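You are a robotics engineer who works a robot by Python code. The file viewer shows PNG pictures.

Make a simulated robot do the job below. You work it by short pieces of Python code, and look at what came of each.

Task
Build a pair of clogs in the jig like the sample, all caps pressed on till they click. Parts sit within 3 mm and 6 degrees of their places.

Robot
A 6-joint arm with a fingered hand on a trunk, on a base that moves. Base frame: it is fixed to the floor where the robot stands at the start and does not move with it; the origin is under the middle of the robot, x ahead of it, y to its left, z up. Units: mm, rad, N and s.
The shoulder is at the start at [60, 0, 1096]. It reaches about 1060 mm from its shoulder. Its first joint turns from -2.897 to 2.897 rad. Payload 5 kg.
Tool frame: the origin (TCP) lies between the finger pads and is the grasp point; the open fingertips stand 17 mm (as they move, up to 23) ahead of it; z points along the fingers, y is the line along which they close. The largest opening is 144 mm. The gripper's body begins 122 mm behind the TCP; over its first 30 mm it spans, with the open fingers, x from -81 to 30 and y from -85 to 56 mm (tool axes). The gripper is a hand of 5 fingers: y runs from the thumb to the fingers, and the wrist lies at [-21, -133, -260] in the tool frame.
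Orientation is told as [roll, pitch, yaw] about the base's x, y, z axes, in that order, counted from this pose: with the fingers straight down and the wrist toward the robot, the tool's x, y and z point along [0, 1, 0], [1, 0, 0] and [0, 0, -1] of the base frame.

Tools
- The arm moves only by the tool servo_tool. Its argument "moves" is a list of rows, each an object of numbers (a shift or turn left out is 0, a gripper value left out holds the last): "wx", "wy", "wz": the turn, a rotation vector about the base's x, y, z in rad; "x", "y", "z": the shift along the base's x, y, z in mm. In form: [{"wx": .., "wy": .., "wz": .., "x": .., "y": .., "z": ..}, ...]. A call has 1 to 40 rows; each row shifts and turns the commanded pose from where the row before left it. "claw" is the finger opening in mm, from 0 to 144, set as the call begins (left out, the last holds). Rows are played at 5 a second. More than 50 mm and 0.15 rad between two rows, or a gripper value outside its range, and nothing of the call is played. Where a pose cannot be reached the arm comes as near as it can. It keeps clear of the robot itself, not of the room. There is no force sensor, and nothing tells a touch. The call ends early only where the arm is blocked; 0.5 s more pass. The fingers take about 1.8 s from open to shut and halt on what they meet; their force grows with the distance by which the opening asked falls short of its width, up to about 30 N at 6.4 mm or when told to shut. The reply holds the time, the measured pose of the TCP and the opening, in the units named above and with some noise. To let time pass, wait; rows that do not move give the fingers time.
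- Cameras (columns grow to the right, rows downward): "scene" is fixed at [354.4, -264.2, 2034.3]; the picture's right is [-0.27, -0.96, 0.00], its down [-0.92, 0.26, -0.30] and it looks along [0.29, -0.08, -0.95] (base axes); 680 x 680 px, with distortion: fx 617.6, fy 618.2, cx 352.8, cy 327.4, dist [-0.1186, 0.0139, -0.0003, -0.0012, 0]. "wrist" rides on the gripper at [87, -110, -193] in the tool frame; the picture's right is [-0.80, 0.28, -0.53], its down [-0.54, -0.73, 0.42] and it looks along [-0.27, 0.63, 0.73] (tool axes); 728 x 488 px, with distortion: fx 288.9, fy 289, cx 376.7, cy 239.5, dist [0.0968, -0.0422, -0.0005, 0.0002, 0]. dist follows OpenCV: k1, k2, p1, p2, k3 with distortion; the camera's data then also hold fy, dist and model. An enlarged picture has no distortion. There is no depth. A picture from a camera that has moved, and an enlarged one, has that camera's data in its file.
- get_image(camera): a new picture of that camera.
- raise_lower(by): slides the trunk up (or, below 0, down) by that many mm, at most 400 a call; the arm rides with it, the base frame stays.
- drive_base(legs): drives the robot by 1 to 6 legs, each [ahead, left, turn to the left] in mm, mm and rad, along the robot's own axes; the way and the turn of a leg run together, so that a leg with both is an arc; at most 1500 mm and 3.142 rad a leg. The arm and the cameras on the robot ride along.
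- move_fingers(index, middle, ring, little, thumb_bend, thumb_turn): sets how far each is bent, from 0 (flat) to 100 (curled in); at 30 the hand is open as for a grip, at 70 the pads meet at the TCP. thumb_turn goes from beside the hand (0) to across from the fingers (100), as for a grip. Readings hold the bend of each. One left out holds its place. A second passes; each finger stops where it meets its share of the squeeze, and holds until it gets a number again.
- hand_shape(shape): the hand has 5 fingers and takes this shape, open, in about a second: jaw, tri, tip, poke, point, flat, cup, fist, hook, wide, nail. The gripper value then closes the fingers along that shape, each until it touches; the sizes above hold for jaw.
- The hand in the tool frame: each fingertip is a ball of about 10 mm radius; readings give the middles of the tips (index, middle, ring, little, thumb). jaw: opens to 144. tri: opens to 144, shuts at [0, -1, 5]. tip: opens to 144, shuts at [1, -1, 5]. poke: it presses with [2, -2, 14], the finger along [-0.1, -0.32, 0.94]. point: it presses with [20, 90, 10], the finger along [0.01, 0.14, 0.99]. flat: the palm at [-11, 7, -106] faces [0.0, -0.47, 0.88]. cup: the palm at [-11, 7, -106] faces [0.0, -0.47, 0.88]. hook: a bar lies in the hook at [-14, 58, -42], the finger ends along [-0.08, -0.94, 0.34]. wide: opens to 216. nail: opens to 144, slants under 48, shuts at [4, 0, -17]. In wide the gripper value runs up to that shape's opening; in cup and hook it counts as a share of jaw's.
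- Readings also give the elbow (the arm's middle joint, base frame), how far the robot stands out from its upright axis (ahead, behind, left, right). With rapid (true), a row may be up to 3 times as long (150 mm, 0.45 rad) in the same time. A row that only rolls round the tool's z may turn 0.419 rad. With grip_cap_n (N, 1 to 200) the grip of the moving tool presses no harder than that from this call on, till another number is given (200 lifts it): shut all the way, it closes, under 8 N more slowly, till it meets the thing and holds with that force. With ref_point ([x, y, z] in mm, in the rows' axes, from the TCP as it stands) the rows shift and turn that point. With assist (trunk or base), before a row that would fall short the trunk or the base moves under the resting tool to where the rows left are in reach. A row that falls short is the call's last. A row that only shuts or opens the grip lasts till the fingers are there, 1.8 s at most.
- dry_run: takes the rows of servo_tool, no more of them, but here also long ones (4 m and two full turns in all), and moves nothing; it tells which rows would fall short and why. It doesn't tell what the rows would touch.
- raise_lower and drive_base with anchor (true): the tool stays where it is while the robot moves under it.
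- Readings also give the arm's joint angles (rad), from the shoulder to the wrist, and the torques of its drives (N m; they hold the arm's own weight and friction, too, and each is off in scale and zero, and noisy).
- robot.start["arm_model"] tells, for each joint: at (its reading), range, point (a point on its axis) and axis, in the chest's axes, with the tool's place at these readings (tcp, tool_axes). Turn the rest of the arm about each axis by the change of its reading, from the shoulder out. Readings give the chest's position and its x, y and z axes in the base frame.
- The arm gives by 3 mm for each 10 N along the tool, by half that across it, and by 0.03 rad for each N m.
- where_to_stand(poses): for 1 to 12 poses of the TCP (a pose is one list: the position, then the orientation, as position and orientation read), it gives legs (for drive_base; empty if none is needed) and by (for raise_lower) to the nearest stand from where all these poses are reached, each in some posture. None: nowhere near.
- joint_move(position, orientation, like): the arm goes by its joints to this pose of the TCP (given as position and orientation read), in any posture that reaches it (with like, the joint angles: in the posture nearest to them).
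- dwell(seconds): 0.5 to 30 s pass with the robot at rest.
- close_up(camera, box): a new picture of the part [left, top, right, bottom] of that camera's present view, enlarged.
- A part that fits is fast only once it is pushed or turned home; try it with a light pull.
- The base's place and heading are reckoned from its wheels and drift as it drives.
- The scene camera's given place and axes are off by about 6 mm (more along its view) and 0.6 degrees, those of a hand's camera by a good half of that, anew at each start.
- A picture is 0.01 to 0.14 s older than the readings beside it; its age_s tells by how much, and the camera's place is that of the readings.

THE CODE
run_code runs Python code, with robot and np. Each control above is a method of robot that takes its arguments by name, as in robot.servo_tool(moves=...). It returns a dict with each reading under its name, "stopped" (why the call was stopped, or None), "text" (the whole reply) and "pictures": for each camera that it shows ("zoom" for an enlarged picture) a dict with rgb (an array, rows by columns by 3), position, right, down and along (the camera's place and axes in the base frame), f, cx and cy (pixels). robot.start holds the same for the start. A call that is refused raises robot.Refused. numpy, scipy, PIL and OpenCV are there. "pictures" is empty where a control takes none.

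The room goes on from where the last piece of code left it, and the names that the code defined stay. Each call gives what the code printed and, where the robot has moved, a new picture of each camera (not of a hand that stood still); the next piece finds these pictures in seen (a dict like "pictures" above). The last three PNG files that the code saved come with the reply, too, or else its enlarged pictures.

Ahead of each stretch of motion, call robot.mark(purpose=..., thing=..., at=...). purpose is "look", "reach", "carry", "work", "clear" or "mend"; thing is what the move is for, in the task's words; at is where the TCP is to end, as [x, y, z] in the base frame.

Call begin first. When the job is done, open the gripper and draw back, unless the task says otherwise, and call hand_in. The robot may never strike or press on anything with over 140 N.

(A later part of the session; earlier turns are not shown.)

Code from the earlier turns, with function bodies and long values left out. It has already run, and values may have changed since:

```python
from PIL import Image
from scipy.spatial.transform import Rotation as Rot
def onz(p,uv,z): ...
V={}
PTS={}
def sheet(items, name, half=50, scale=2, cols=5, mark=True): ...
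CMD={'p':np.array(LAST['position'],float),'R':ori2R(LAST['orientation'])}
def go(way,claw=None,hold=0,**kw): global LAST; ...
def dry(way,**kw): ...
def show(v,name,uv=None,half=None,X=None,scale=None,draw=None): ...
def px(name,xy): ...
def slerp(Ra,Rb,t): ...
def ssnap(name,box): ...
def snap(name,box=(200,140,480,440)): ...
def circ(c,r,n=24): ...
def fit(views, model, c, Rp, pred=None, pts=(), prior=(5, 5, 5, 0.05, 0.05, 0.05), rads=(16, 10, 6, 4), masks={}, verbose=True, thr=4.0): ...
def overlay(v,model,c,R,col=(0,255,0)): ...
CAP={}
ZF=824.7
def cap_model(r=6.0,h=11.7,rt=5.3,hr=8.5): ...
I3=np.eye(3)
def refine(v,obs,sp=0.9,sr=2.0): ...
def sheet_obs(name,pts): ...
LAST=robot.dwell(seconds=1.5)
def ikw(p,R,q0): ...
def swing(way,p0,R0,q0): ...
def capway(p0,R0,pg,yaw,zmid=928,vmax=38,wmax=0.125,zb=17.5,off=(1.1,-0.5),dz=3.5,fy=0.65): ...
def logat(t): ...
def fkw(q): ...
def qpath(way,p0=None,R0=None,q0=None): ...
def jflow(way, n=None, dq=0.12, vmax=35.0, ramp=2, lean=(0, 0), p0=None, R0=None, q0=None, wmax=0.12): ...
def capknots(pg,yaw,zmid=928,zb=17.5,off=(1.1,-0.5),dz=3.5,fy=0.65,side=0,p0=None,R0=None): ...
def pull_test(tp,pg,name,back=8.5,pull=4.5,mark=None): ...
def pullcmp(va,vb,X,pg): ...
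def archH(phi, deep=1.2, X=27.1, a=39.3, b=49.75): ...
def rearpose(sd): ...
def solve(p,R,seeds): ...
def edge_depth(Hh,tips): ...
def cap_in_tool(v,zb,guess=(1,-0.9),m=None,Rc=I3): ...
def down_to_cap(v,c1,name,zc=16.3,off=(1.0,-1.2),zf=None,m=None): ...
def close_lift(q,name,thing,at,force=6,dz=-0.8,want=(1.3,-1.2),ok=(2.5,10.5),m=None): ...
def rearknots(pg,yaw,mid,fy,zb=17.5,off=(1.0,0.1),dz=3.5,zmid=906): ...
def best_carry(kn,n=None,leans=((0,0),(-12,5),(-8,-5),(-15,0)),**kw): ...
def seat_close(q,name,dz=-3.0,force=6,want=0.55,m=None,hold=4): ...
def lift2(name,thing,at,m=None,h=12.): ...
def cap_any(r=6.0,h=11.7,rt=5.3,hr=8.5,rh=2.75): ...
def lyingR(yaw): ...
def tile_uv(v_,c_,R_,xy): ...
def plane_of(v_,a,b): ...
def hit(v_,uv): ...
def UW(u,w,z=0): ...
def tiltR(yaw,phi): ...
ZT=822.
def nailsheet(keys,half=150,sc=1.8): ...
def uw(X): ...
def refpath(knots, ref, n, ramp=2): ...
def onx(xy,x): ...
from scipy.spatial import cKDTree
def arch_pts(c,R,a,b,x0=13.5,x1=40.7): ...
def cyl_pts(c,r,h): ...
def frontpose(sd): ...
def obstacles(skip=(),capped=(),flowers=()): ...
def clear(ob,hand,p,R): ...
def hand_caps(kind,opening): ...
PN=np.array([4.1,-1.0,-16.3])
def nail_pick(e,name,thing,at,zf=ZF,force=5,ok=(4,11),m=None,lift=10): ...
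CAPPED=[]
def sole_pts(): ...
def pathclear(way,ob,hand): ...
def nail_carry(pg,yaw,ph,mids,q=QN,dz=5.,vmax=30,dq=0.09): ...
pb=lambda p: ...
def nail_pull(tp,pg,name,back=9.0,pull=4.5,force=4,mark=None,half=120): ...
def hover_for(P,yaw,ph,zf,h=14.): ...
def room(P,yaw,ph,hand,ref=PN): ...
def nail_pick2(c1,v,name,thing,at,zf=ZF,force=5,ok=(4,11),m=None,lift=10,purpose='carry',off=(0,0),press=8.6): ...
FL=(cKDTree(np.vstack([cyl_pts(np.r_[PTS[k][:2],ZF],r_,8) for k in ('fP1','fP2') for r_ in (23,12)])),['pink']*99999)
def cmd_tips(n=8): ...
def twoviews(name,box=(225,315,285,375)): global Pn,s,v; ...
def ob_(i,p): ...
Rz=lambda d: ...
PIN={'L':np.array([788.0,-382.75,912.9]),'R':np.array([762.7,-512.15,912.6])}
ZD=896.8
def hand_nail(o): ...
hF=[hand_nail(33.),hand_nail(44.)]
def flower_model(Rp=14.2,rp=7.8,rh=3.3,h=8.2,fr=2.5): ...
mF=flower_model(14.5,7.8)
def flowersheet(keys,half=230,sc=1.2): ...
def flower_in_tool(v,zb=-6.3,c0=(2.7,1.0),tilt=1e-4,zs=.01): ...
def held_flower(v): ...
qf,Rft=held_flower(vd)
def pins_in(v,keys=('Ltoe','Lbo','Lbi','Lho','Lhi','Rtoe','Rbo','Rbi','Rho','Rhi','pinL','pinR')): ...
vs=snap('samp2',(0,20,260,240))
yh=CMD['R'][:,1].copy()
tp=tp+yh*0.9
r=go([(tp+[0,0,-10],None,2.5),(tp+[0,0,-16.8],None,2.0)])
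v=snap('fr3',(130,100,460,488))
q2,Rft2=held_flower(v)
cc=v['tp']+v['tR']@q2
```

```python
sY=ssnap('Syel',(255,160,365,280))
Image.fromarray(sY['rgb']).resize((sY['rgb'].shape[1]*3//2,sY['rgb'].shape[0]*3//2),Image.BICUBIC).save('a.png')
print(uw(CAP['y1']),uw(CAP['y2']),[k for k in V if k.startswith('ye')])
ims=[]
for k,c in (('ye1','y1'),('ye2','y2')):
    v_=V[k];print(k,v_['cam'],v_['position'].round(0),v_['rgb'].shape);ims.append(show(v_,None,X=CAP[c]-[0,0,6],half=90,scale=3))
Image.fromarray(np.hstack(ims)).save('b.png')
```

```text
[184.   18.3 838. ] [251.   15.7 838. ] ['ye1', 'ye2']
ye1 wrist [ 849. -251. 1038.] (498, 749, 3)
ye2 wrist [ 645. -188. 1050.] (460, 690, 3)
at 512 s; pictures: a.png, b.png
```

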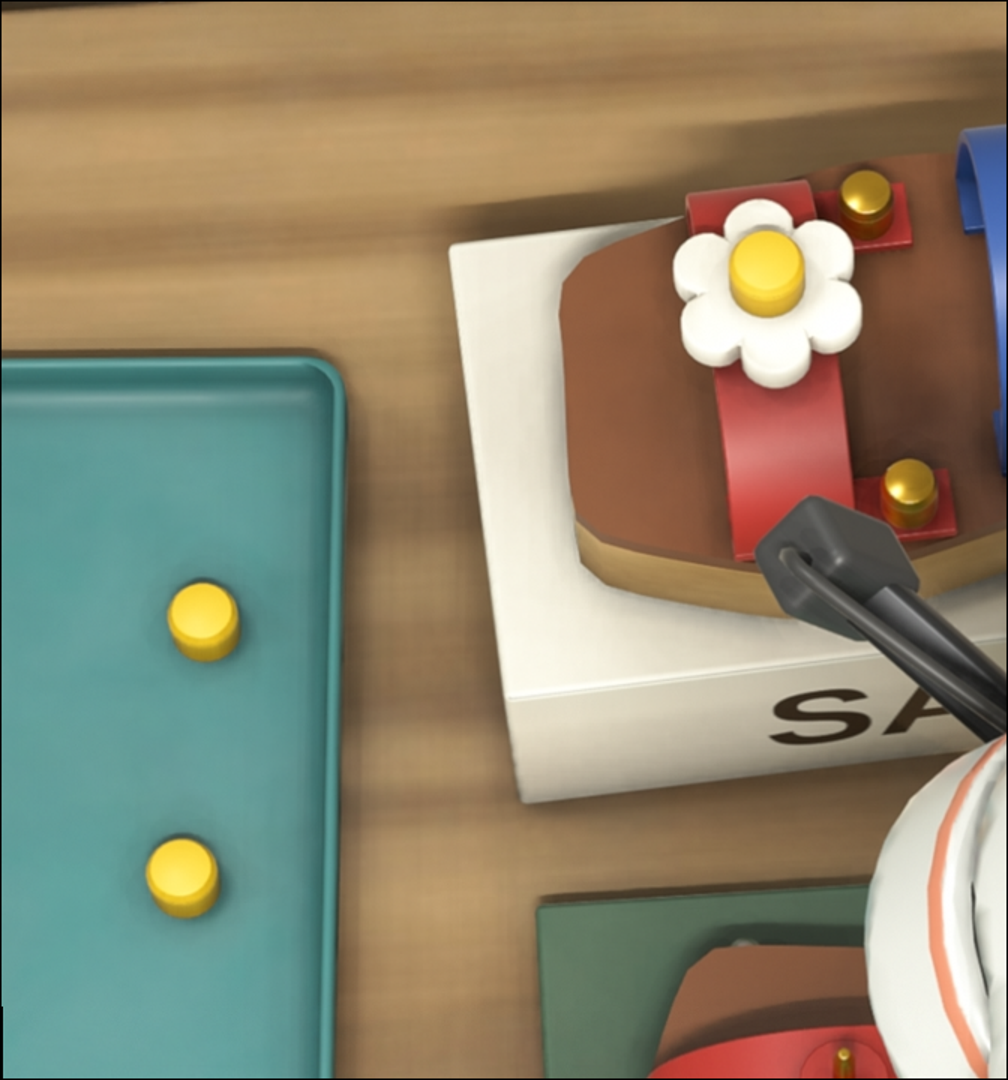

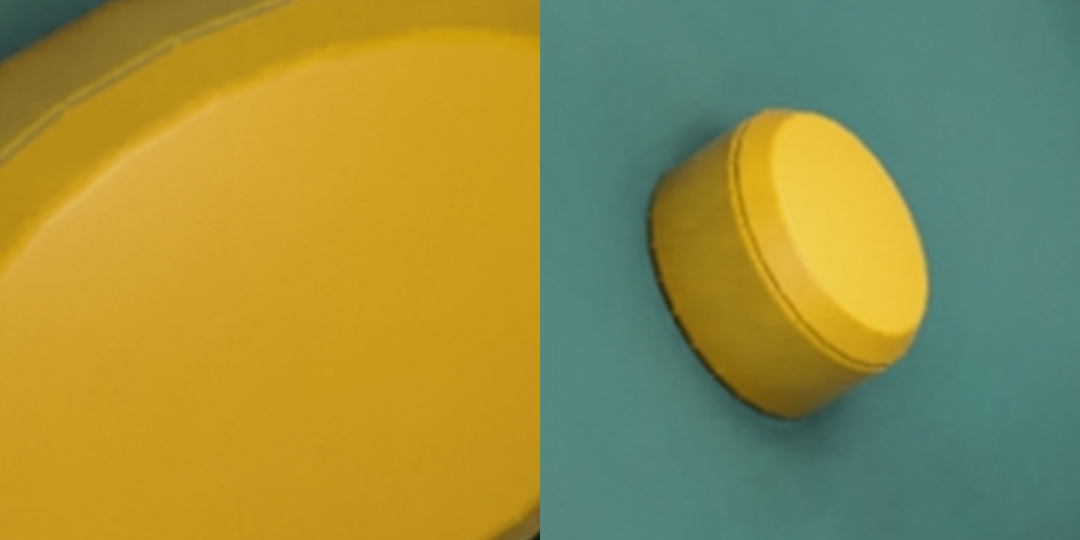

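```python
P=lambda p,z:onz(sY,np.array(p)/1.5,z)
b0=P((523,802),ZT);print('box bottom corner',b0,uw(b0))
from scipy.optimize import brentq
zt=min(np.arange(860,900,.2),key=lambda z:np.linalg.norm(P((505,698),z)[:2]-b0[:2]));print('box top',zt)
B1,B2,B3=P((505,698),zt),P((449,246),zt),P((1005,638),zt);print(uw(B1),uw(B2),uw(B3))
zs=zt+39
toe=[P(p,zs) for p in ((560,315),(565,285),(590,255),(680,222),(566,400),(575,515),(610,542),(700,562),(800,575))];print([uw(t).round(0) for t in toe])
def seg(a,b,st=2): n=int(np.linalg.norm(b-a)/st)+1;return [a+(b-a)*k/n for k in range(n+1)]
pts=[]
ex=(B3-B1)/np.linalg.norm(B3-B1)
for z in np.r_[np.arange(ZT,zt,3),zt]:
    pts+=[np.r_[p[:2],z] for p in seg(B1,B2)+seg(B1,B1+ex*290)]
for k in range(0,40,3): pts+=seg(B1+ex*k,B2+ex*k)
ordr=[3,2,1,0,4,5,6,7,8]
for z in np.r_[np.arange(zt,zs,3),zs]:
    for i,j in zip(ordr[:-1],ordr[1:]): pts+=[np.r_[p[:2],z] for p in seg(toe[i],toe[j])]
fc=P((768,293),zs+42);pts+=list(cyl_pts(fc-[0,0,8],22,8))+list(cyl_pts(fc,9,12));print(fc,uw(fc))
BOX=(cKDTree(np.array(pts)),['sample']*999999)
WALL=(cKDTree(np.array([UW(u,w,z) for u in np.arange(-78,325,1.) for w,z in [(-18.6,ZT+k) for k in (0,2,4,6,8,9.3)]+[(-16.2+2.4*np.cos(a),ZT+9.3+2.4*np.sin(a)) for a in np.linspace(0,np.pi,7)]+[(-13.8,ZT+k) for k in (3,5,7)]])),['wall']*100000)
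print('far wall',uw(P((250,375),ZT+9)),'right wall',uw(P((332,620),ZT+9.3)),uw(P((323,880),ZT+9.3)))
is_yel=None
for r_,h_,rt_,hr_ in ((8.5,11,7.2,8.4),(8.75,11,7.5,8.4),(9,11,7.6,8.4),(8.75,12,7.5,9.2),(8.75,10.8,7.7,8.4)):
    m=cap_model(r_,h_,rt_,hr_);print(r_,h_,rt_,hr_,end=' ');c,_=fit([V['ye2']],m,np.r_[CAP['y2'][:2],ZF],I3,None,prior=(3,3,.01,1e-4,1e-4,1e-4),rads=(20,14,8,5,3),thr=2.5)
mY=cap_model(8.75,11,7.5,8.4)
ims=[]
for k in ('y1','y2'):
    c,_=fit([sY],mY,np.r_[CAP[k][:2],ZF],I3,None,prior=(3,3,.01,1e-4,1e-4,1e-4),rads=(10,6,4),thr=2.5);CAP[k]=c;print(uw(c))
    ims.append(show(sY,None,X=c+[0,0,6],half=45,scale=4,draw=[overlay(sY,mY,c,I3,(255,0,255))]))
c,_=fit([V['ye2']],mY,CAP['y2'],I3,None,prior=(3,3,.01,1e-4,1e-4,1e-4),rads=(20,14,8,5,3),thr=2.5)
ims.append(show(V['ye2'],None,X=c+[0,0,6],half=60,scale=3,draw=[overlay(V['ye2'],mY,c,I3,(255,0,255))]))
Image.fromarray(np.hstack(ims)).save('a.png')
```

```text
box bottom corner [ 905.98 -334.93  822.  ] [207.9 -60.9 822. ]
box top 880.0000000000045
[207.8 -60.2 880. ] [325.2 -45.4 880. ] [ 222.3 -175.8  880. ]
[array([285., -74., 919.]), array([293., -75., 919.]), array([300., -81., 919.]), array([ 309., -101.,  919.]), array([263., -76., 919.]), array([234., -78., 919.]), array([228., -86., 919.]), array([ 222., -106.,  919.]), array([ 219., -129.,  919.])]
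[ 946.68 -409.4   961.  ] [ 266.5 -122.3  961. ]
far wall [318.2   6.8 831. ] right wall [251.8 -14.8 831.3] [183.7 -14.2 831.3]
8.5 11 7.2 8.4 fit [ 969.16 -271.51  824.7 ] rpy [-0. -0. -0.] n [88] inl 0.97 sd [0.13 0.08 0.01] [0.01 0.01 0.01]
8.75 11 7.5 8.4 fit [ 969.15 -271.77  824.7 ] rpy [-0.  0. -0.] n [85] inl 0.74 sd [0.15 0.1  0.01] [0.01 0.01 0.01]
9 11 7.6 8.4 fit [ 969.18 -271.98  824.7 ] rpy [-0.  0. -0.] n [78] inl 0.71 sd [0.16 0.11 0.01] [0.01 0.01 0.01]
8.75 12 7.5 9.2 fit [ 967.64 -271.45  824.7 ] rpy [-0.  0. -0.] n [76] inl 0.71 sd [0.15 0.09 0.01] [0.01 0.01 0.01]
8.75 10.8 7.7 8.4 fit [ 969.28 -271.93  824.7 ] rpy [-0.  0. -0.] n [80] inl 0.71 sd [0.16 0.09 0.01] [0.01 0.01 0.01]
fit [ 903.34 -252.44  824.7 ] rpy [-0. -0.  0.] n [63] inl 0.49 sd [0.18 0.11 0.01] [0.01 0.01 0.01]
[183.9  18.1 824.7]
fit [ 969.38 -271.76  824.7 ] rpy [ 0. -0. -0.] n [88] inl 0.6 sd [0.11 0.11 0.01] [0.01 0.01 0.01]
[252.7  16.6 824.7]
fit [ 969.17 -271.77  824.7 ] rpy [-0.  0. -0.] n [86] inl 0.73 sd [0.15 0.1  0.01] [0.01 0.01 0.01]
at 512 s; pictures: a.png
```

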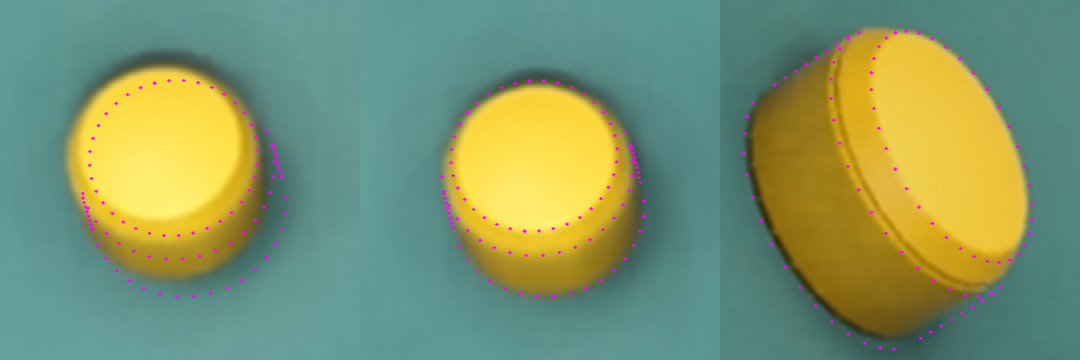

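```python
mY=cap_model(8.5,11,7.2,8.4)
for k,d in (('y1',[1.7,0.8,0]),('y2',[0,0,0])):
    c,_=fit([sY],mY,CAP[k]+d,I3,None,prior=(3,3,.01,1e-4,1e-4,1e-4),rads=(6,4),thr=2.5);CAP[k]=c;print(uw(c))
hY=[hand_nail(12.),hand_nail(25.)]
WS=(cKDTree(np.array([UW(u,w,z) for u in np.arange(125,190,3) for w in (100,103) for z in np.arange(ZF,ZF+50,4)])),['wstrap']*99999)
for k in ('y1','y2'):
    oth=(cKDTree(cyl_pts(CAP['y2'],8.5,11)),['y2']*9999)
    for yaw in (5,-5,-15,-25,-35,-45,-55):
        row=[]
        for ph in (0,5,10,15):
            R=tiltR(yaw,ph);p=CAP[k]+[0,0,10.3]-R@PN
            c_=[min(clear(o,h,p,R) for h in hY) for o in (BOX,WALL)+((oth,) if k=='y1' else ())+(FL,)]
            row.append(min(c_))
        print(k,yaw,row)
```

```text
fit [ 905.09 -251.49  824.7 ] rpy [-0. -0.  0.] n [87] inl 0.9 sd [0.09 0.08 0.01] [0.01 0.01 0.01]
[185.4  19.5 824.7]
fit [ 969.14 -271.8   824.7 ] rpy [-0. -0. -0.] n [89] inl 0.89 sd [0.09 0.08 0.01] [0.01 0.01 0.01]
[252.5  16.5 824.7]
y1 5 [(4.1, 'tIP', 'wall'), (4.7, 'tIP', 'wall'), (5.3, 'tIP', 'wall'), (6.0, 'tIP', 'wall')]
y1 -5 [(4.7, 'iDIP', 'y2'), (5.0, 'iDIP', 'y2'), (5.4, 'iDIP', 'y2'), (5.9, 'iDIP', 'y2')]
y1 -15 [(2.7, 'imid', 'y2'), (2.7, 'imid', 'y2'), (2.7, 'imid', 'y2'), (2.7, 'imid', 'y2')]
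y1 -25 [(2.8, 'imid', 'y2'), (2.5, 'imid', 'y2'), (2.2, 'imid', 'y2'), (1.8, 'imid', 'y2')]
y1 -35 [(4.6, 'iDIP', 'y2'), (4.3, 'iDIP', 'y2'), (3.6, 'iDIP', 'y2'), (3.1, 'iDIP', 'y2')]
y1 -45 [(2.3, 'iDIP', 'wall'), (2.6, 'iDIP', 'wall'), (3.0, 'iDIP', 'wall'), (3.5, 'iDIP', 'wall')]
y1 -55 [(-0.8, 'iDIP', 'wall'), (-0.3, 'iDIP', 'wall'), (-0.1, 'imid', 'wall'), (-0.1, 'imid', 'wall')]
y2 5 [(1.7, 'tIP', 'wall'), (2.3, 'tIP', 'wall'), (3.1, 'tIP', 'wall'), (3.8, 'tIP', 'wall')]
y2 -5 [(1.5, 'lprox', 'sample'), (5.3, 'lPIP', 'sample'), (9.7, 'lPIP', 'sample'), (10.5, 'tIP', 'wall')]
y2 -15 [(-2.6, 'lprox', 'sample'), (1.3, 'lPIP', 'sample'), (6.1, 'lPIP', 'sample'), (12.4, 'lPIP', 'sample')]
y2 -25 [(-4.8, 'lprox', 'sample'), (-0.3, 'lPIP', 'sample'), (4.1, 'lPIP', 'sample'), (10.7, 'lPIP', 'sample')]
y2 -35 [(-5.0, 'lprox', 'sample'), (-0.4, 'lprox', 'sample'), (3.9, 'lPIP', 'sample'), (7.0, 'iDIP', 'wall')]
y2 -45 [(-3.3, 'lprox', 'sample'), (-0.3, 'lPIP', 'sample'), (1.1, 'iDIP', 'wall'), (1.7, 'iDIP', 'wall')]
y2 -55 [(-1.4, 'imid', 'wall'), (-1.5, 'imid', 'wall'), (-1.6, 'imid', 'wall'), (-1.7, 'imid', 'wall')]
at 512 s; pictures: none, as the robot has not moved
```

```python
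for sd in 'RL':
    ob_y=obstacles(skip=('pin'+sd,),capped=CAPPED,flowers='R' if sd=='L' else '')
    print(sd,[(yaw,min(clear(o,h,np.r_[PIN[sd][:2],904.9+10.3]-tiltR(yaw,0)@PN,tiltR(yaw,0)) for h in hY for o in (ob_y,BOX))) for yaw in (0,-15,-30,-38,-45,-55,-70)])
Y2=(cKDTree(cyl_pts(CAP['y2'],8.5,11)),['y2']*9999)
for yaw in (-35,-37,-39,-41): 
    R=tiltR(yaw,0);p=CAP['y1']+[0,0,10.3]-R@PN;print(yaw,[min(clear(o,h,p,R) for h in hY) for o in (BOX,WALL,Y2)])
Rg=tiltR(-38.5,0);hov=CAP['y1']+[0.5,-0.9,10.3+14]-Rg@PN
p0,R0=CMD['p'],CMD['R'];ob=obstacles(capped=CAPPED,flowers='R')
kn=[(p0+[0,0,14],R0,8),(p0+[0,25,30],R0,22),(np.array([790,-370,925.]),slerp(R0,Rg,0.4)),(np.array([850,-258,895.]),slerp(R0,Rg,0.9)),(hov+[-10,3,16],Rg,24),(hov,Rg,10)]
way=jflow(kn,dq=0.11,vmax=40);print(len(way),[clear(obstacles(capped=CAPPED),hF[1],w[0],w[1])[0] for w in way],[clear(BOX,hF[1],w[0],w[1])[0] for w in way],[round(w[0][2]) for w in way])
print(dry(way))
```

```text
R [(0, (0.1, 'tIP', 'blueR')), (-15, (-2.3, 'tprox', 'blueR')), (-30, (-1.4, 'tprox', 'blueR')), (-38, (0.3, 'tIP', 'blueR')), (-45, (1.9, 'tIP', 'blueR')), (-55, (7.3, 'tIP', 'blueR')), (-70, (11.5, 'idist', 'redR'))]
L [(0, (-2.3, 'tprox', 'blueL')), (-15, (-1.5, 'tprox', 'blueL')), (-30, (1.0, 'tIP', 'blueL')), (-38, (4.1, 'tIP', 'blueL')), (-45, (7.7, 'tIP', 'blueL')), (-55, (11.1, 'idist', 'redL')), (-70, (11.5, 'idist', 'redL'))]
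-35 [(13.0, 'lprox', 'sample'), (9.0, 'iDIP', 'wall'), (4.6, 'iDIP', 'y2')]
-37 [(13.7, 'rPIP', 'sample'), (7.4, 'iDIP', 'wall'), (5.8, 'iDIP', 'y2')]
-39 [(13.1, 'rPIP', 'sample'), (5.9, 'iDIP', 'wall'), (7.3, 'iDIP', 'y2')]
-41 [(12.7, 'rPIP', 'sample'), (4.6, 'iDIP', 'wall'), (8.9, 'iDIP', 'y2')]
16 [12.2, 19.2, 21.9, 19.1, 29.5, 27.9, 29.7, 37.0, 45.9, 61.7, 67.4, 66.1, 66.7, 67.4, 68.0, 67.2] [81.8, 85.6, 93.6, 98.2, 95.4, 90.1, 68.9, 56.2, 54.6, 53.9, 45.8, 35.5, 22.2, 12.9, 9.9, 8.3] [896, 904, 918, 923, 924, 925, 925, 923, 916, 906, 892, 876, 857, 845, 837, 833]
every row is in reach
fingertips at the last pose, as now bent (base frame): [[927.0, -271.0, 848.0], [892.0, -262.0, 912.0], [875.0, -279.0, 923.0], [864.0, -291.0, 931.0], [882.0, -235.0, 850.0]]
at 512 s; pictures: scene, wrist
```

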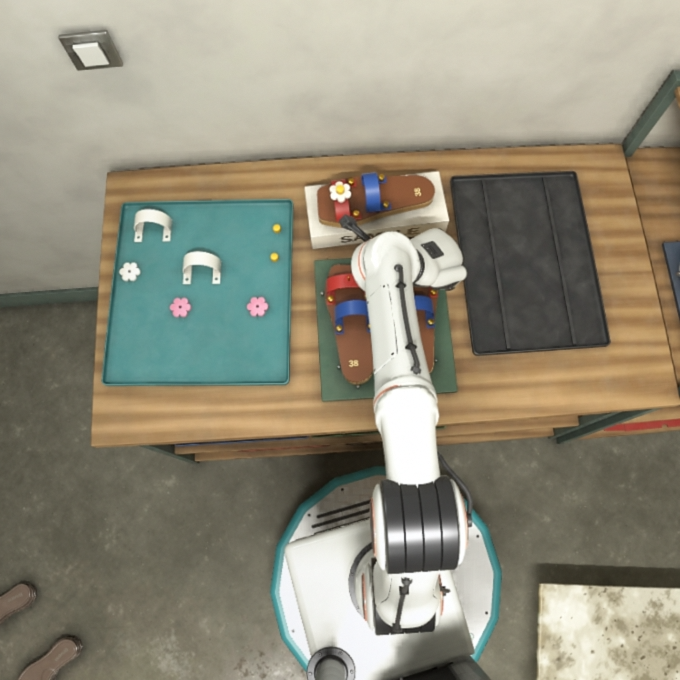

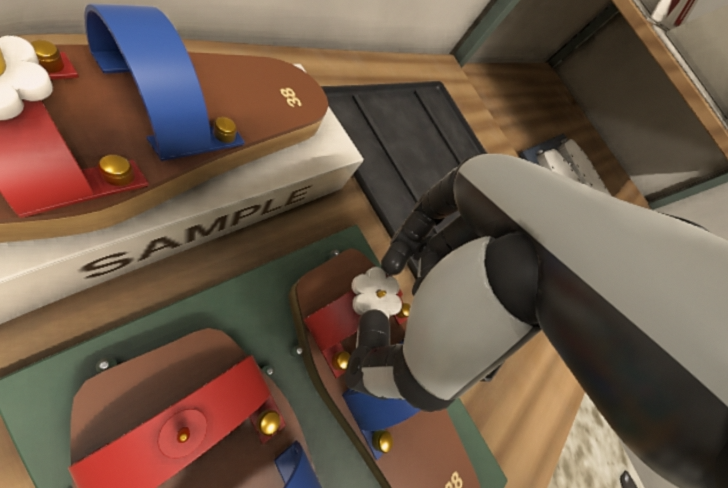

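```python
robot.mark(purpose='clear',thing='white flower on the right clog',at=list(map(float,way[2][0])))
go([],claw=46,hold=1)
go(way[:3])
robot.mark(purpose='reach',thing='yellow cap',at=list(map(float,hov-[0,0,15])))
go(way[3:],claw=26);print(LAST['fingertips'])
v=snap('y1h',(300,240,430,360))
c1,_=fit([v],mY,CAP['y1'],I3,None,prior=(3,3,.01,1e-4,1e-4,1e-4),rads=(20,14,8,5,3),thr=2.5)
show(v,'a',X=c1+[0,0,6],half=150,draw=[overlay(v,mY,c1,I3,(255,0,255))]);print(v['tR'].T@(c1-v['tp']))
sJ=ssnap('Sjig10',(380,250,460,330));show(sJ,'b',X=PIN['R']-[0,0,8],half=130,draw=[overlay(sJ,mF,np.r_[PIN['R'][:2],ZD],Rz(-40.5),(255,0,255))])
```

```text
t 513.7 cmd [ 760.3 -515.3  891.9] meas-cmd [-0.6  0.7  0.6] [ 0. -4.  1.] open 43.5 stop None tq [-1.65, -26.43, 0.53, -9.87, -1.95, -0.55, 0.03]
t 514.8 cmd [ 760.3 -503.   917.6] meas-cmd [-1.   1.8 -0.6] [-2. -4.  1.] open 43.1 stop None tq [-1.43, -26.32, -0.05, -9.89, -2.14, -0.61, 0.09]
t 518.0 cmd [ 903.8 -256.2  832.7] meas-cmd [-1.1  2.   0.5] [ 4.  0. -3.] open 25.7 stop None tq [-1.84, -34.67, -0.41, -9.49, -2.07, -0.63, 0.18]
[[4.0, 22.8, -16.2], [-12.9, -6.0, -66.8], [-35.3, -9.8, -78.3], [-51.1, -12.0, -88.3], [3.4, -24.9, -17.9]]
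fit [ 905.25 -252.46  824.7 ] rpy [-0.  0. -0.] n [70] inl 0.8 sd [0.06 0.07 0.01] [0.01 0.01 0.01]
[3.04 1.61 8.1 ]
at 518 s; pictures: scene, wrist, a.png, b.png
```

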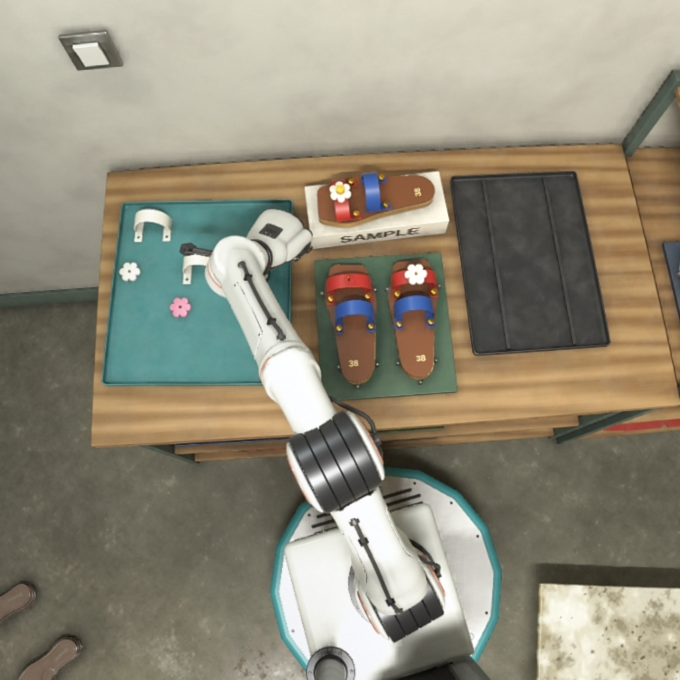

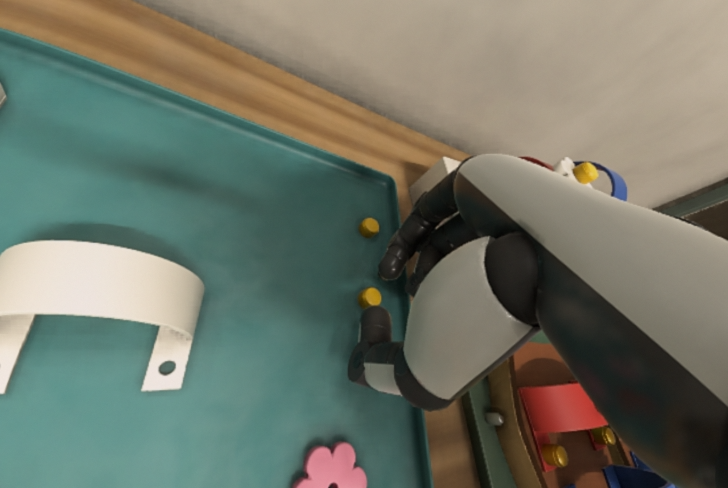

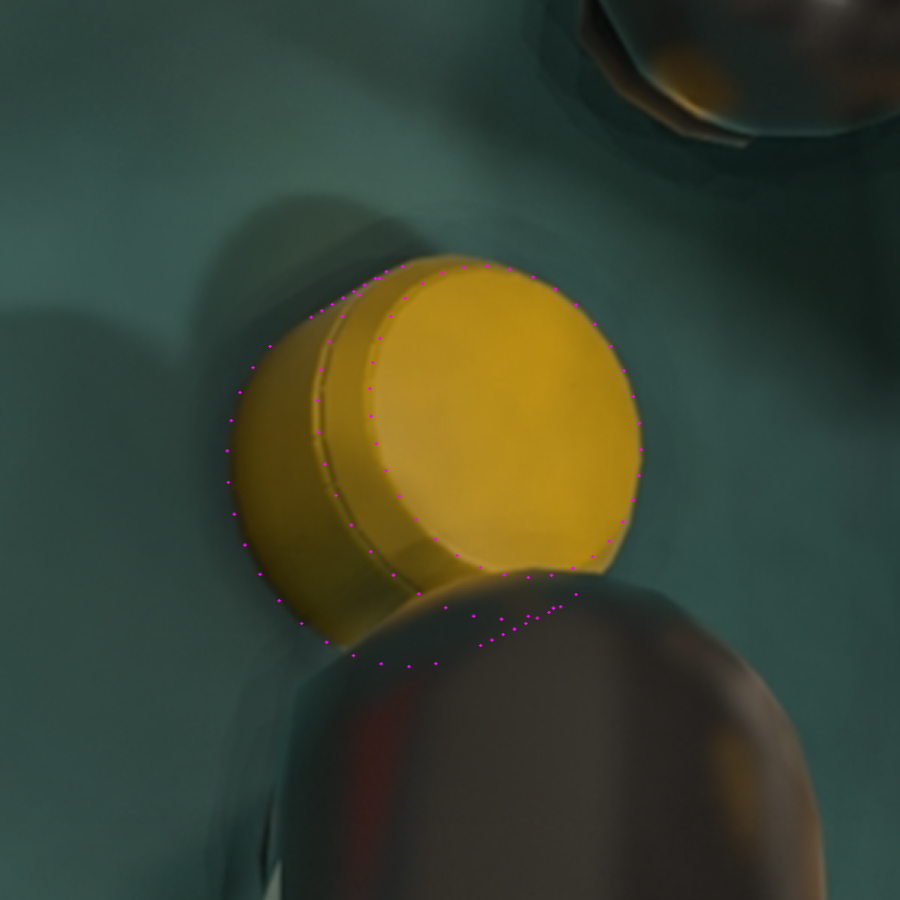

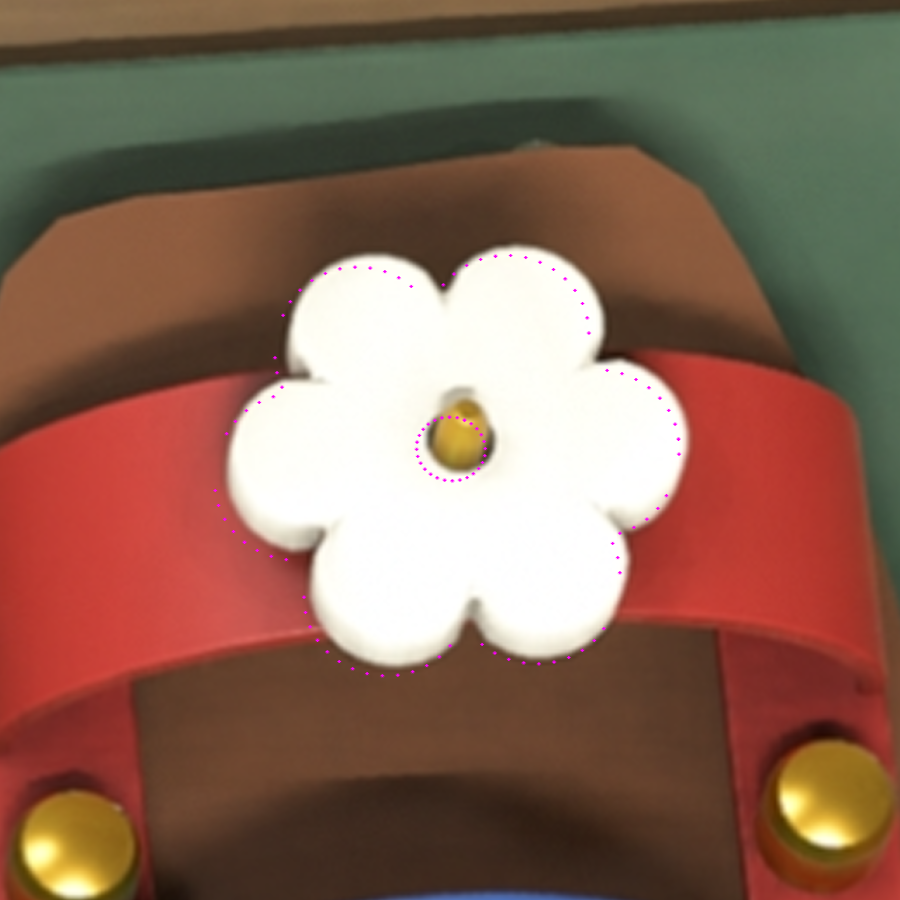

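```python
tipR=onz(sJ,px('b',(464,413)),PIN['R'][2]);print('pin R now',tipR,'was (scene)',PIN['R']+[0.26,0.22,0])
e=v['tR'].T@(c1-v['tp']);G=CMD['p']+CMD['R']@[e[0]-3.4,e[1]-0.2,0];G[2]=817.6
r=go([(G+[0,0,9],None,5),(G+[0,0,3],None,3),(G,None,1.5)])
def ycap_in_tool(v,zb=-6.3,guess=(3.4,0.2)):
    c,_=fit([v],mY,v['tp']+v['tR']@[guess[0],guess[1],zb],I3,None,prior=(3,3,.01,1e-4,1e-4,1e-4),rads=(14,8,5,3),thr=2.5,verbose=False);return v['tR'].T@(c-v['tp'])
v=snap('y1a',(300,240,440,355));e=ycap_in_tool(v);print(e)
show(v,'a',X=v['tp']+v['tR']@(e-[0,0,6]),half=150,draw=[overlay(v,mY,v['tp']+v['tR']@e,I3,(255,0,255))])
```

```text
pin R now [ 763.09 -512.83  912.6 ] was (scene) [ 762.96 -511.93  912.6 ]
t 519.6 cmd [ 904.7 -257.4  817.6] meas-cmd [0.3 2.1 0.8] [ 3. -2.  4.] open 26.1 stop None tq [-1.57, -31.9, -0.09, -9.12, -1.73, -0.37, 0.03]
[ 3.87 -1.39 -6.3 ]
at 520 s; pictures: scene, wrist, a.png
```

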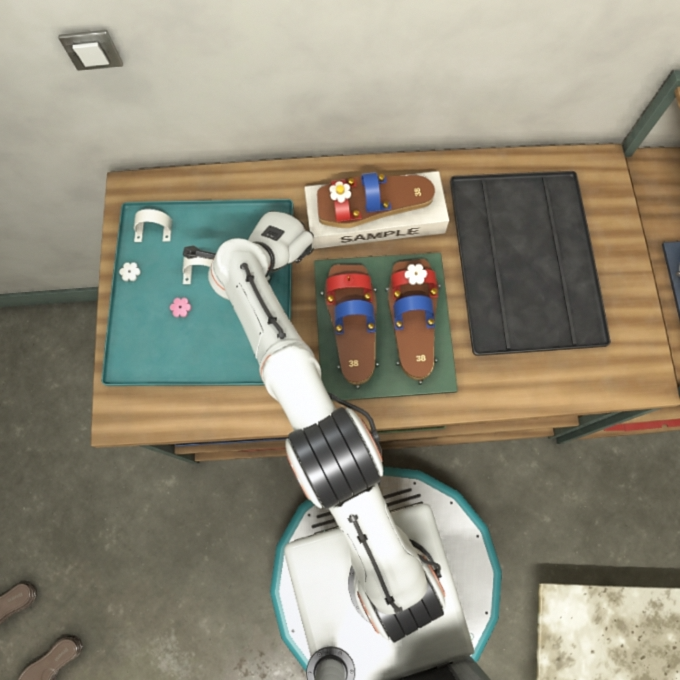

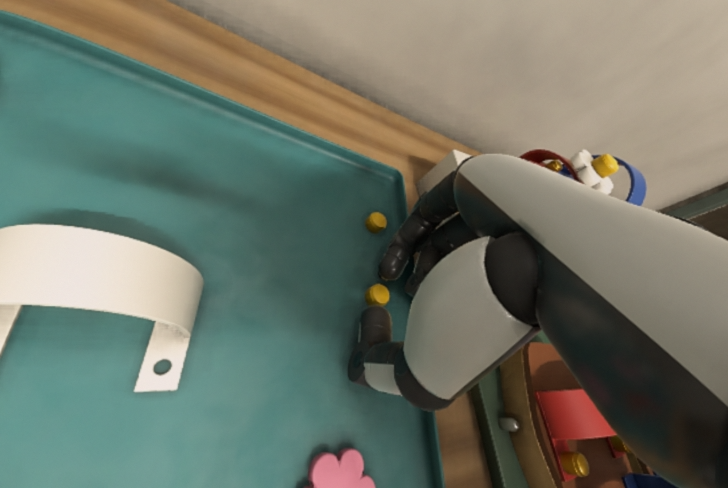

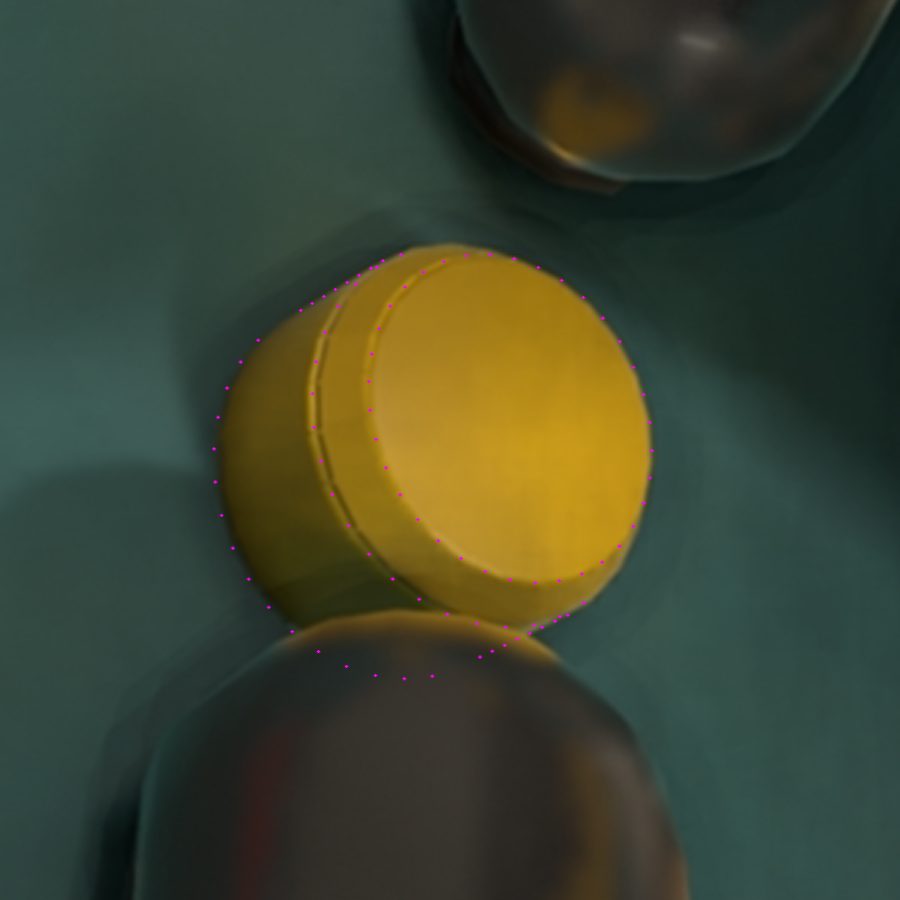

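```python
G=CMD['p']+CMD['R']@[0.5,-1.2,0];r=go([(G,None,1.5)])
r=go([],claw=0,grip_cap_n=5,hold=5);print(r['fingertips'][0],r['fingertips'][4])
va=snap('y1b',(300,240,440,355));print(ycap_in_tool(va))
robot.mark(purpose='carry',thing='yellow cap for the right clog',at=list(map(float,np.r_[PIN['R'][:2],898.6])))
r=go([(CMD['p']+[0,0,10],None,5)]);print(r['fingertips'][0],r['fingertips'][4])
vb=snap('y1c',(300,240,440,355));print(ycap_in_tool(vb))
nailsheet(['y1b','y1c'])
```

```text
t 520.0 cmd [ 904.1 -256.3  817.6] meas-cmd [-1.3  0.7  0.9] [ 3. -2.  4.] open 26.4 stop None tq [-2.42, -32.84, 0.48, -8.17, -1.6, -0.43, -0.05]
t 522.0 cmd [ 904.1 -256.3  817.6] meas-cmd [-1.7  1.   0.4] [ 4. -0.  4.] open 12.8 stop None tq [-1.09, -32.79, -0.12, -9.26, -1.63, -0.46, 0.0]
[4.8, 16.1, -15.6] [3.1, -18.5, -17.7]
[ 3.65  0.34 -6.3 ]
t 523.3 cmd [ 904.1 -256.3  827.6] meas-cmd [-1.5  0.6  0.2] [ 4. -0.  4.] open 12.2 stop None tq [-0.91, -34.58, 0.42, -9.73, -1.82, -0.66, -0.06]
[4.3, 15.9, -16.0] [3.1, -18.5, -17.7]
[ 3.91 -0.2  -6.3 ]
at 523 s; pictures: scene, wrist, cmp.png
```

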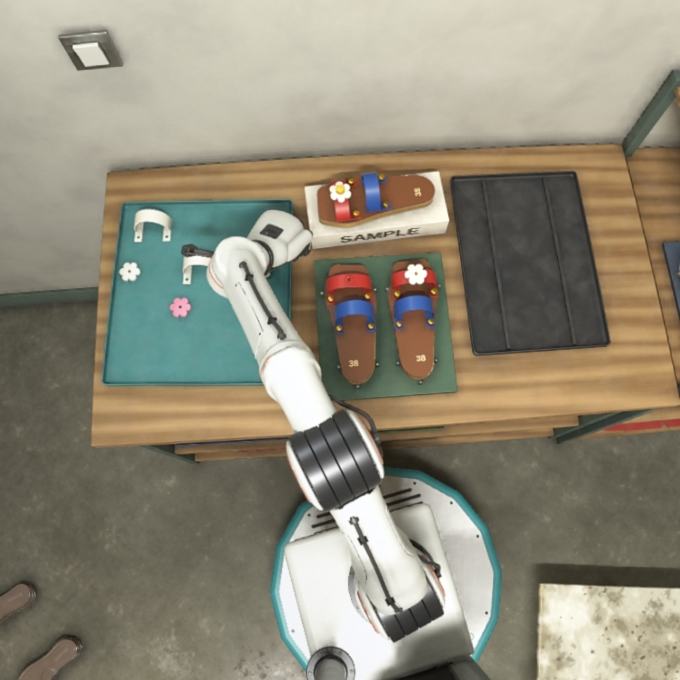

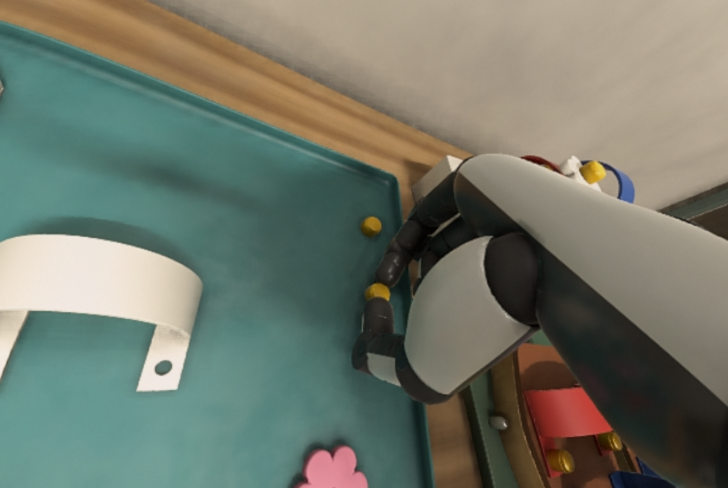

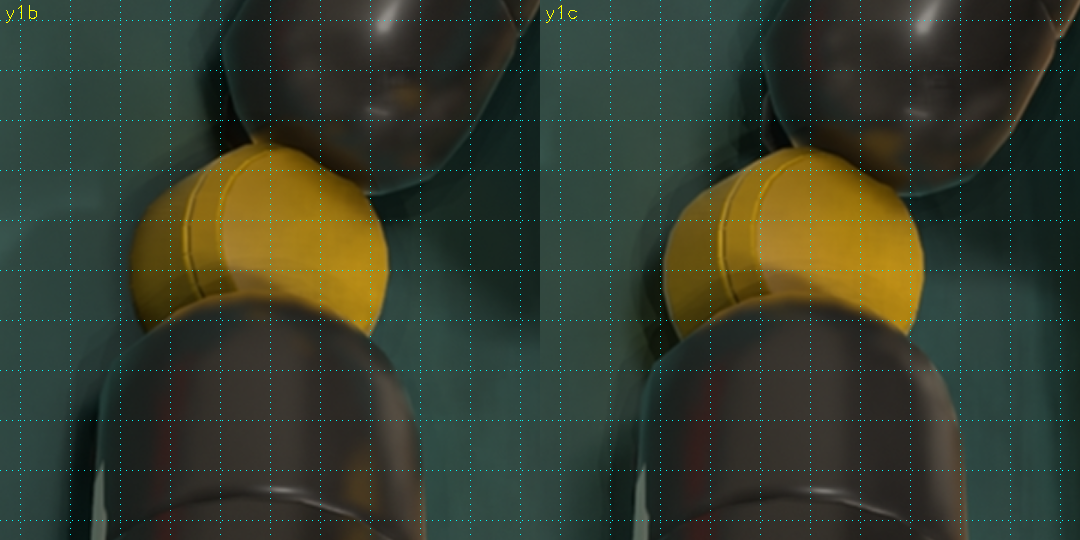

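```python
cFR,RFR=fit([sJ],mF,np.r_[tipR[:2],ZD],Rz(-40.5),None,prior=(2,2,.01,1e-4,1e-4,.1),rads=(8,6,4),thr=4)
PIN['R']=np.array([762.9,-512.95,912.6]);PTS['pinR']=PIN['R'];pg=PIN['R']
q=np.array([3.7,0.1,-5.8]);tR=tiltR(-62,0);tp=pg+[0.3,-1.6,5.6]-tR@q
R0=CMD['R'];ob=obstacles(skip=('pinR',),capped=CAPPED)
kn=[(CMD['p']+[-16,2,32],R0,24),(np.array([835,-290,915.]),slerp(R0,tR,0.3)),(np.array([788,-400,926.]),slerp(R0,tR,0.8)),(tp+[4,30,9],tR,32),(tp,tR,12)]
way=jflow(kn,dq=0.12,vmax=42);print(len(way),pathclear(way,ob,hY[0]),[clear(BOX,hY[0],w[0],w[1])[0] for w in way],[round(w[0][2]) for w in way])
assert min(clear(BOX,hY[0],w[0],w[1])[0] for w in way)>9 and pathclear(way,ob,hY[0])[0][0]>9
t=dry(way);assert t.startswith('every'),t
go(way);print(LAST['fingertips'])
v=snap('yr1',(130,150,460,488))
sheet([('yr1',k) for k in ('Lbi','Rtoe','Rbi','pinL')],'s',half=40,scale=3,cols=4)
nailsheet(['y1c','yr1'])
```

```text
fit [ 763.38 -513.39  896.8 ] rpy [  0.    -0.   -41.69] n [110] inl 0.95 sd [0.07 0.07 0.01] [0.01 0.01 0.34]
14 ((21.4, 'tIP', 'blueR'), [65.0, 68.9, 68.9, 69.4, 54.6, 42.7, 24.9, 22.8, 29.7, 38.0, 33.1, 30.2, 25.0, 21.4]) [17.6, 29.4, 44.5, 53.6, 58.7, 61.2, 68.3, 88.0, 95.9, 98.6, 98.8, 97.6, 95.8, 94.0] [838, 858, 883, 908, 918, 923, 925, 926, 925, 923, 921, 919, 915, 912]
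t 527.2 cmd [ 759.9 -516.2  912.4] meas-cmd [-0.8  0.4 -1.6] [0. 1. 3.] open 12.2 stop None tq [-2.58, -25.89, 0.66, -9.78, -2.0, -0.66, -0.01]
[[4.3, 15.9, -16.0], [-12.2, -4.6, -80.8], [-36.3, -7.7, -91.2], [-52.3, -9.3, -99.2], [3.1, -18.5, -17.7]]
at 527 s; pictures: scene, wrist, s.png, cmp.png
```

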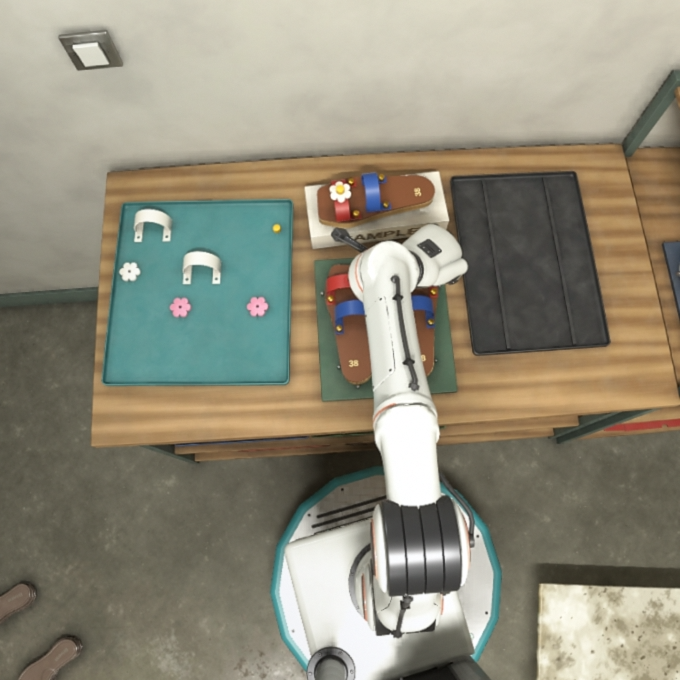

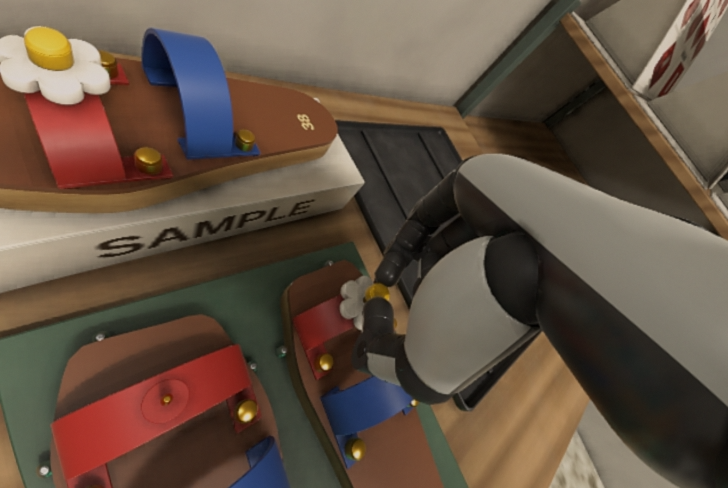

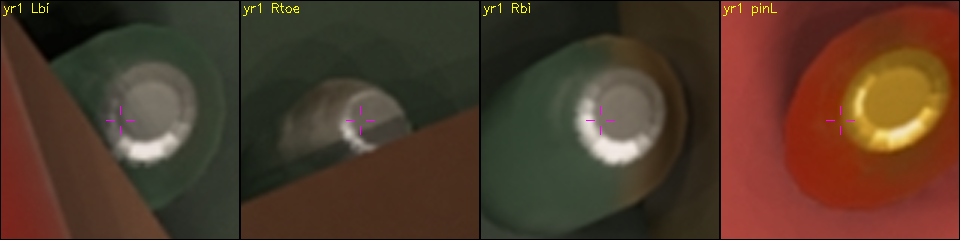

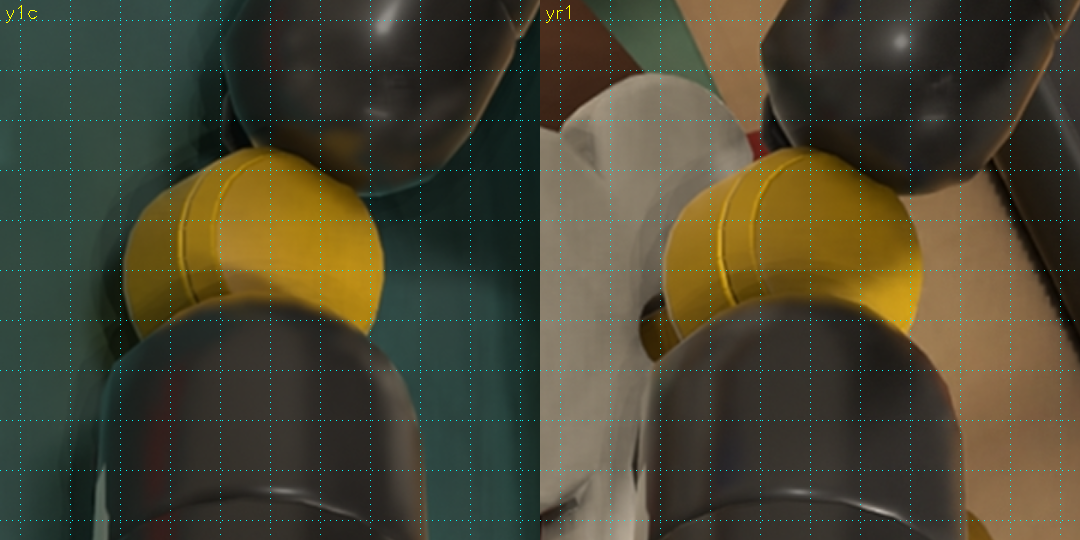

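```python
refine(v,sheet_obs('s',[(155,104),(378,115),(628,107),(897,94)]))
cc=v['tp']+v['tR']@q;print(cc-pg)
c,R=fit([v],mF,cFR,RFR,None,prior=(2,2,.01,1e-4,1e-4,.02),rads=(10,6,4,3),thr=4);print(c-cFR)
pinb=(np.vstack([circ(pg-[0,0,z],r_,24)[0] for z,r_ in ((7.7,2.3),(4.5,2.3),(0,1.1))]),(0,255,255))
show(v,'a',X=pg+[0,0,0],half=200,draw=[pinb,overlay(v,mF,cFR,RFR,(255,0,255)),overlay(v,mY,cc,I3)])
vs=snap('samp3',(0,10,130,120));Image.fromarray(vs['rgb']).save('b.png')
```

```text
view yr1 true-cmd [-0.23  2.05 -0.64] res 1.0
[0.08 0.45 4.96]
fit [ 763.17 -512.85  896.8 ] rpy [ -0.    -0.   -42.04] n [61] inl 0.79 sd [0.07 0.07 0.01] [0.01 0.01 0.4 ]
[-0.21  0.53  0.  ]
at 527 s; pictures: a.png, b.png
```

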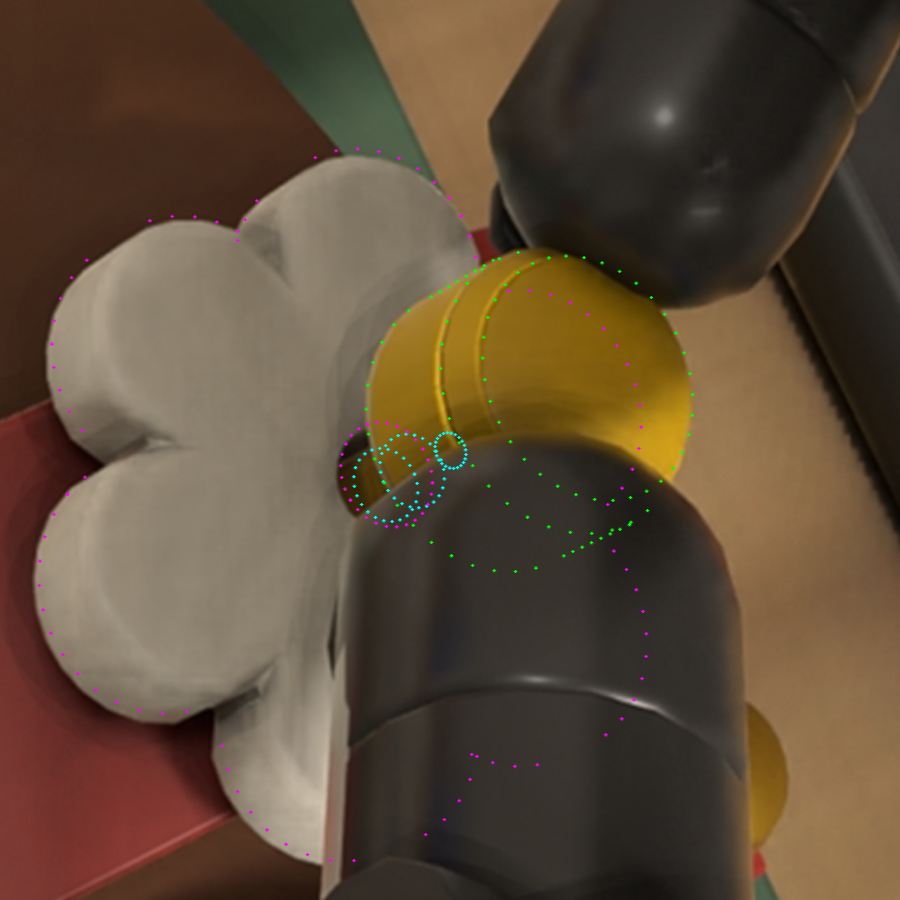

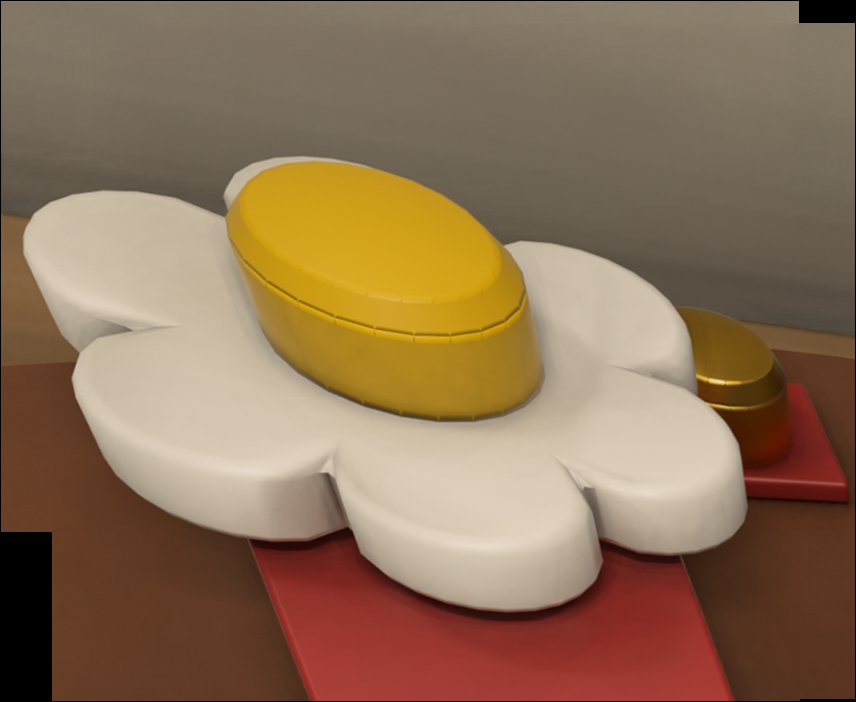

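```python
tp=CMD['p']-[0.15,0.1,4.96]
r=go([(tp+[0,0,2.0],None,2.5),(tp+[0,0,-4.8],None,1.6)]);print(r['fingertips'][0],r['fingertips'][4])
snap('yr2',(300,240,440,355));nailsheet(['yr1','yr2'])
```

```text
t 528.9 cmd [ 759.7 -516.3  902.6] meas-cmd [-1.7  1.6 -1.1] [0. 1. 3.] open 12.2 stop None tq [-2.02, -25.22, 0.58, -9.67, -2.16, -0.8, 0.13]
[4.3, 15.9, -16.0] [3.5, -17.4, -17.5]
at 529 s; pictures: scene, wrist, cmp.png
```

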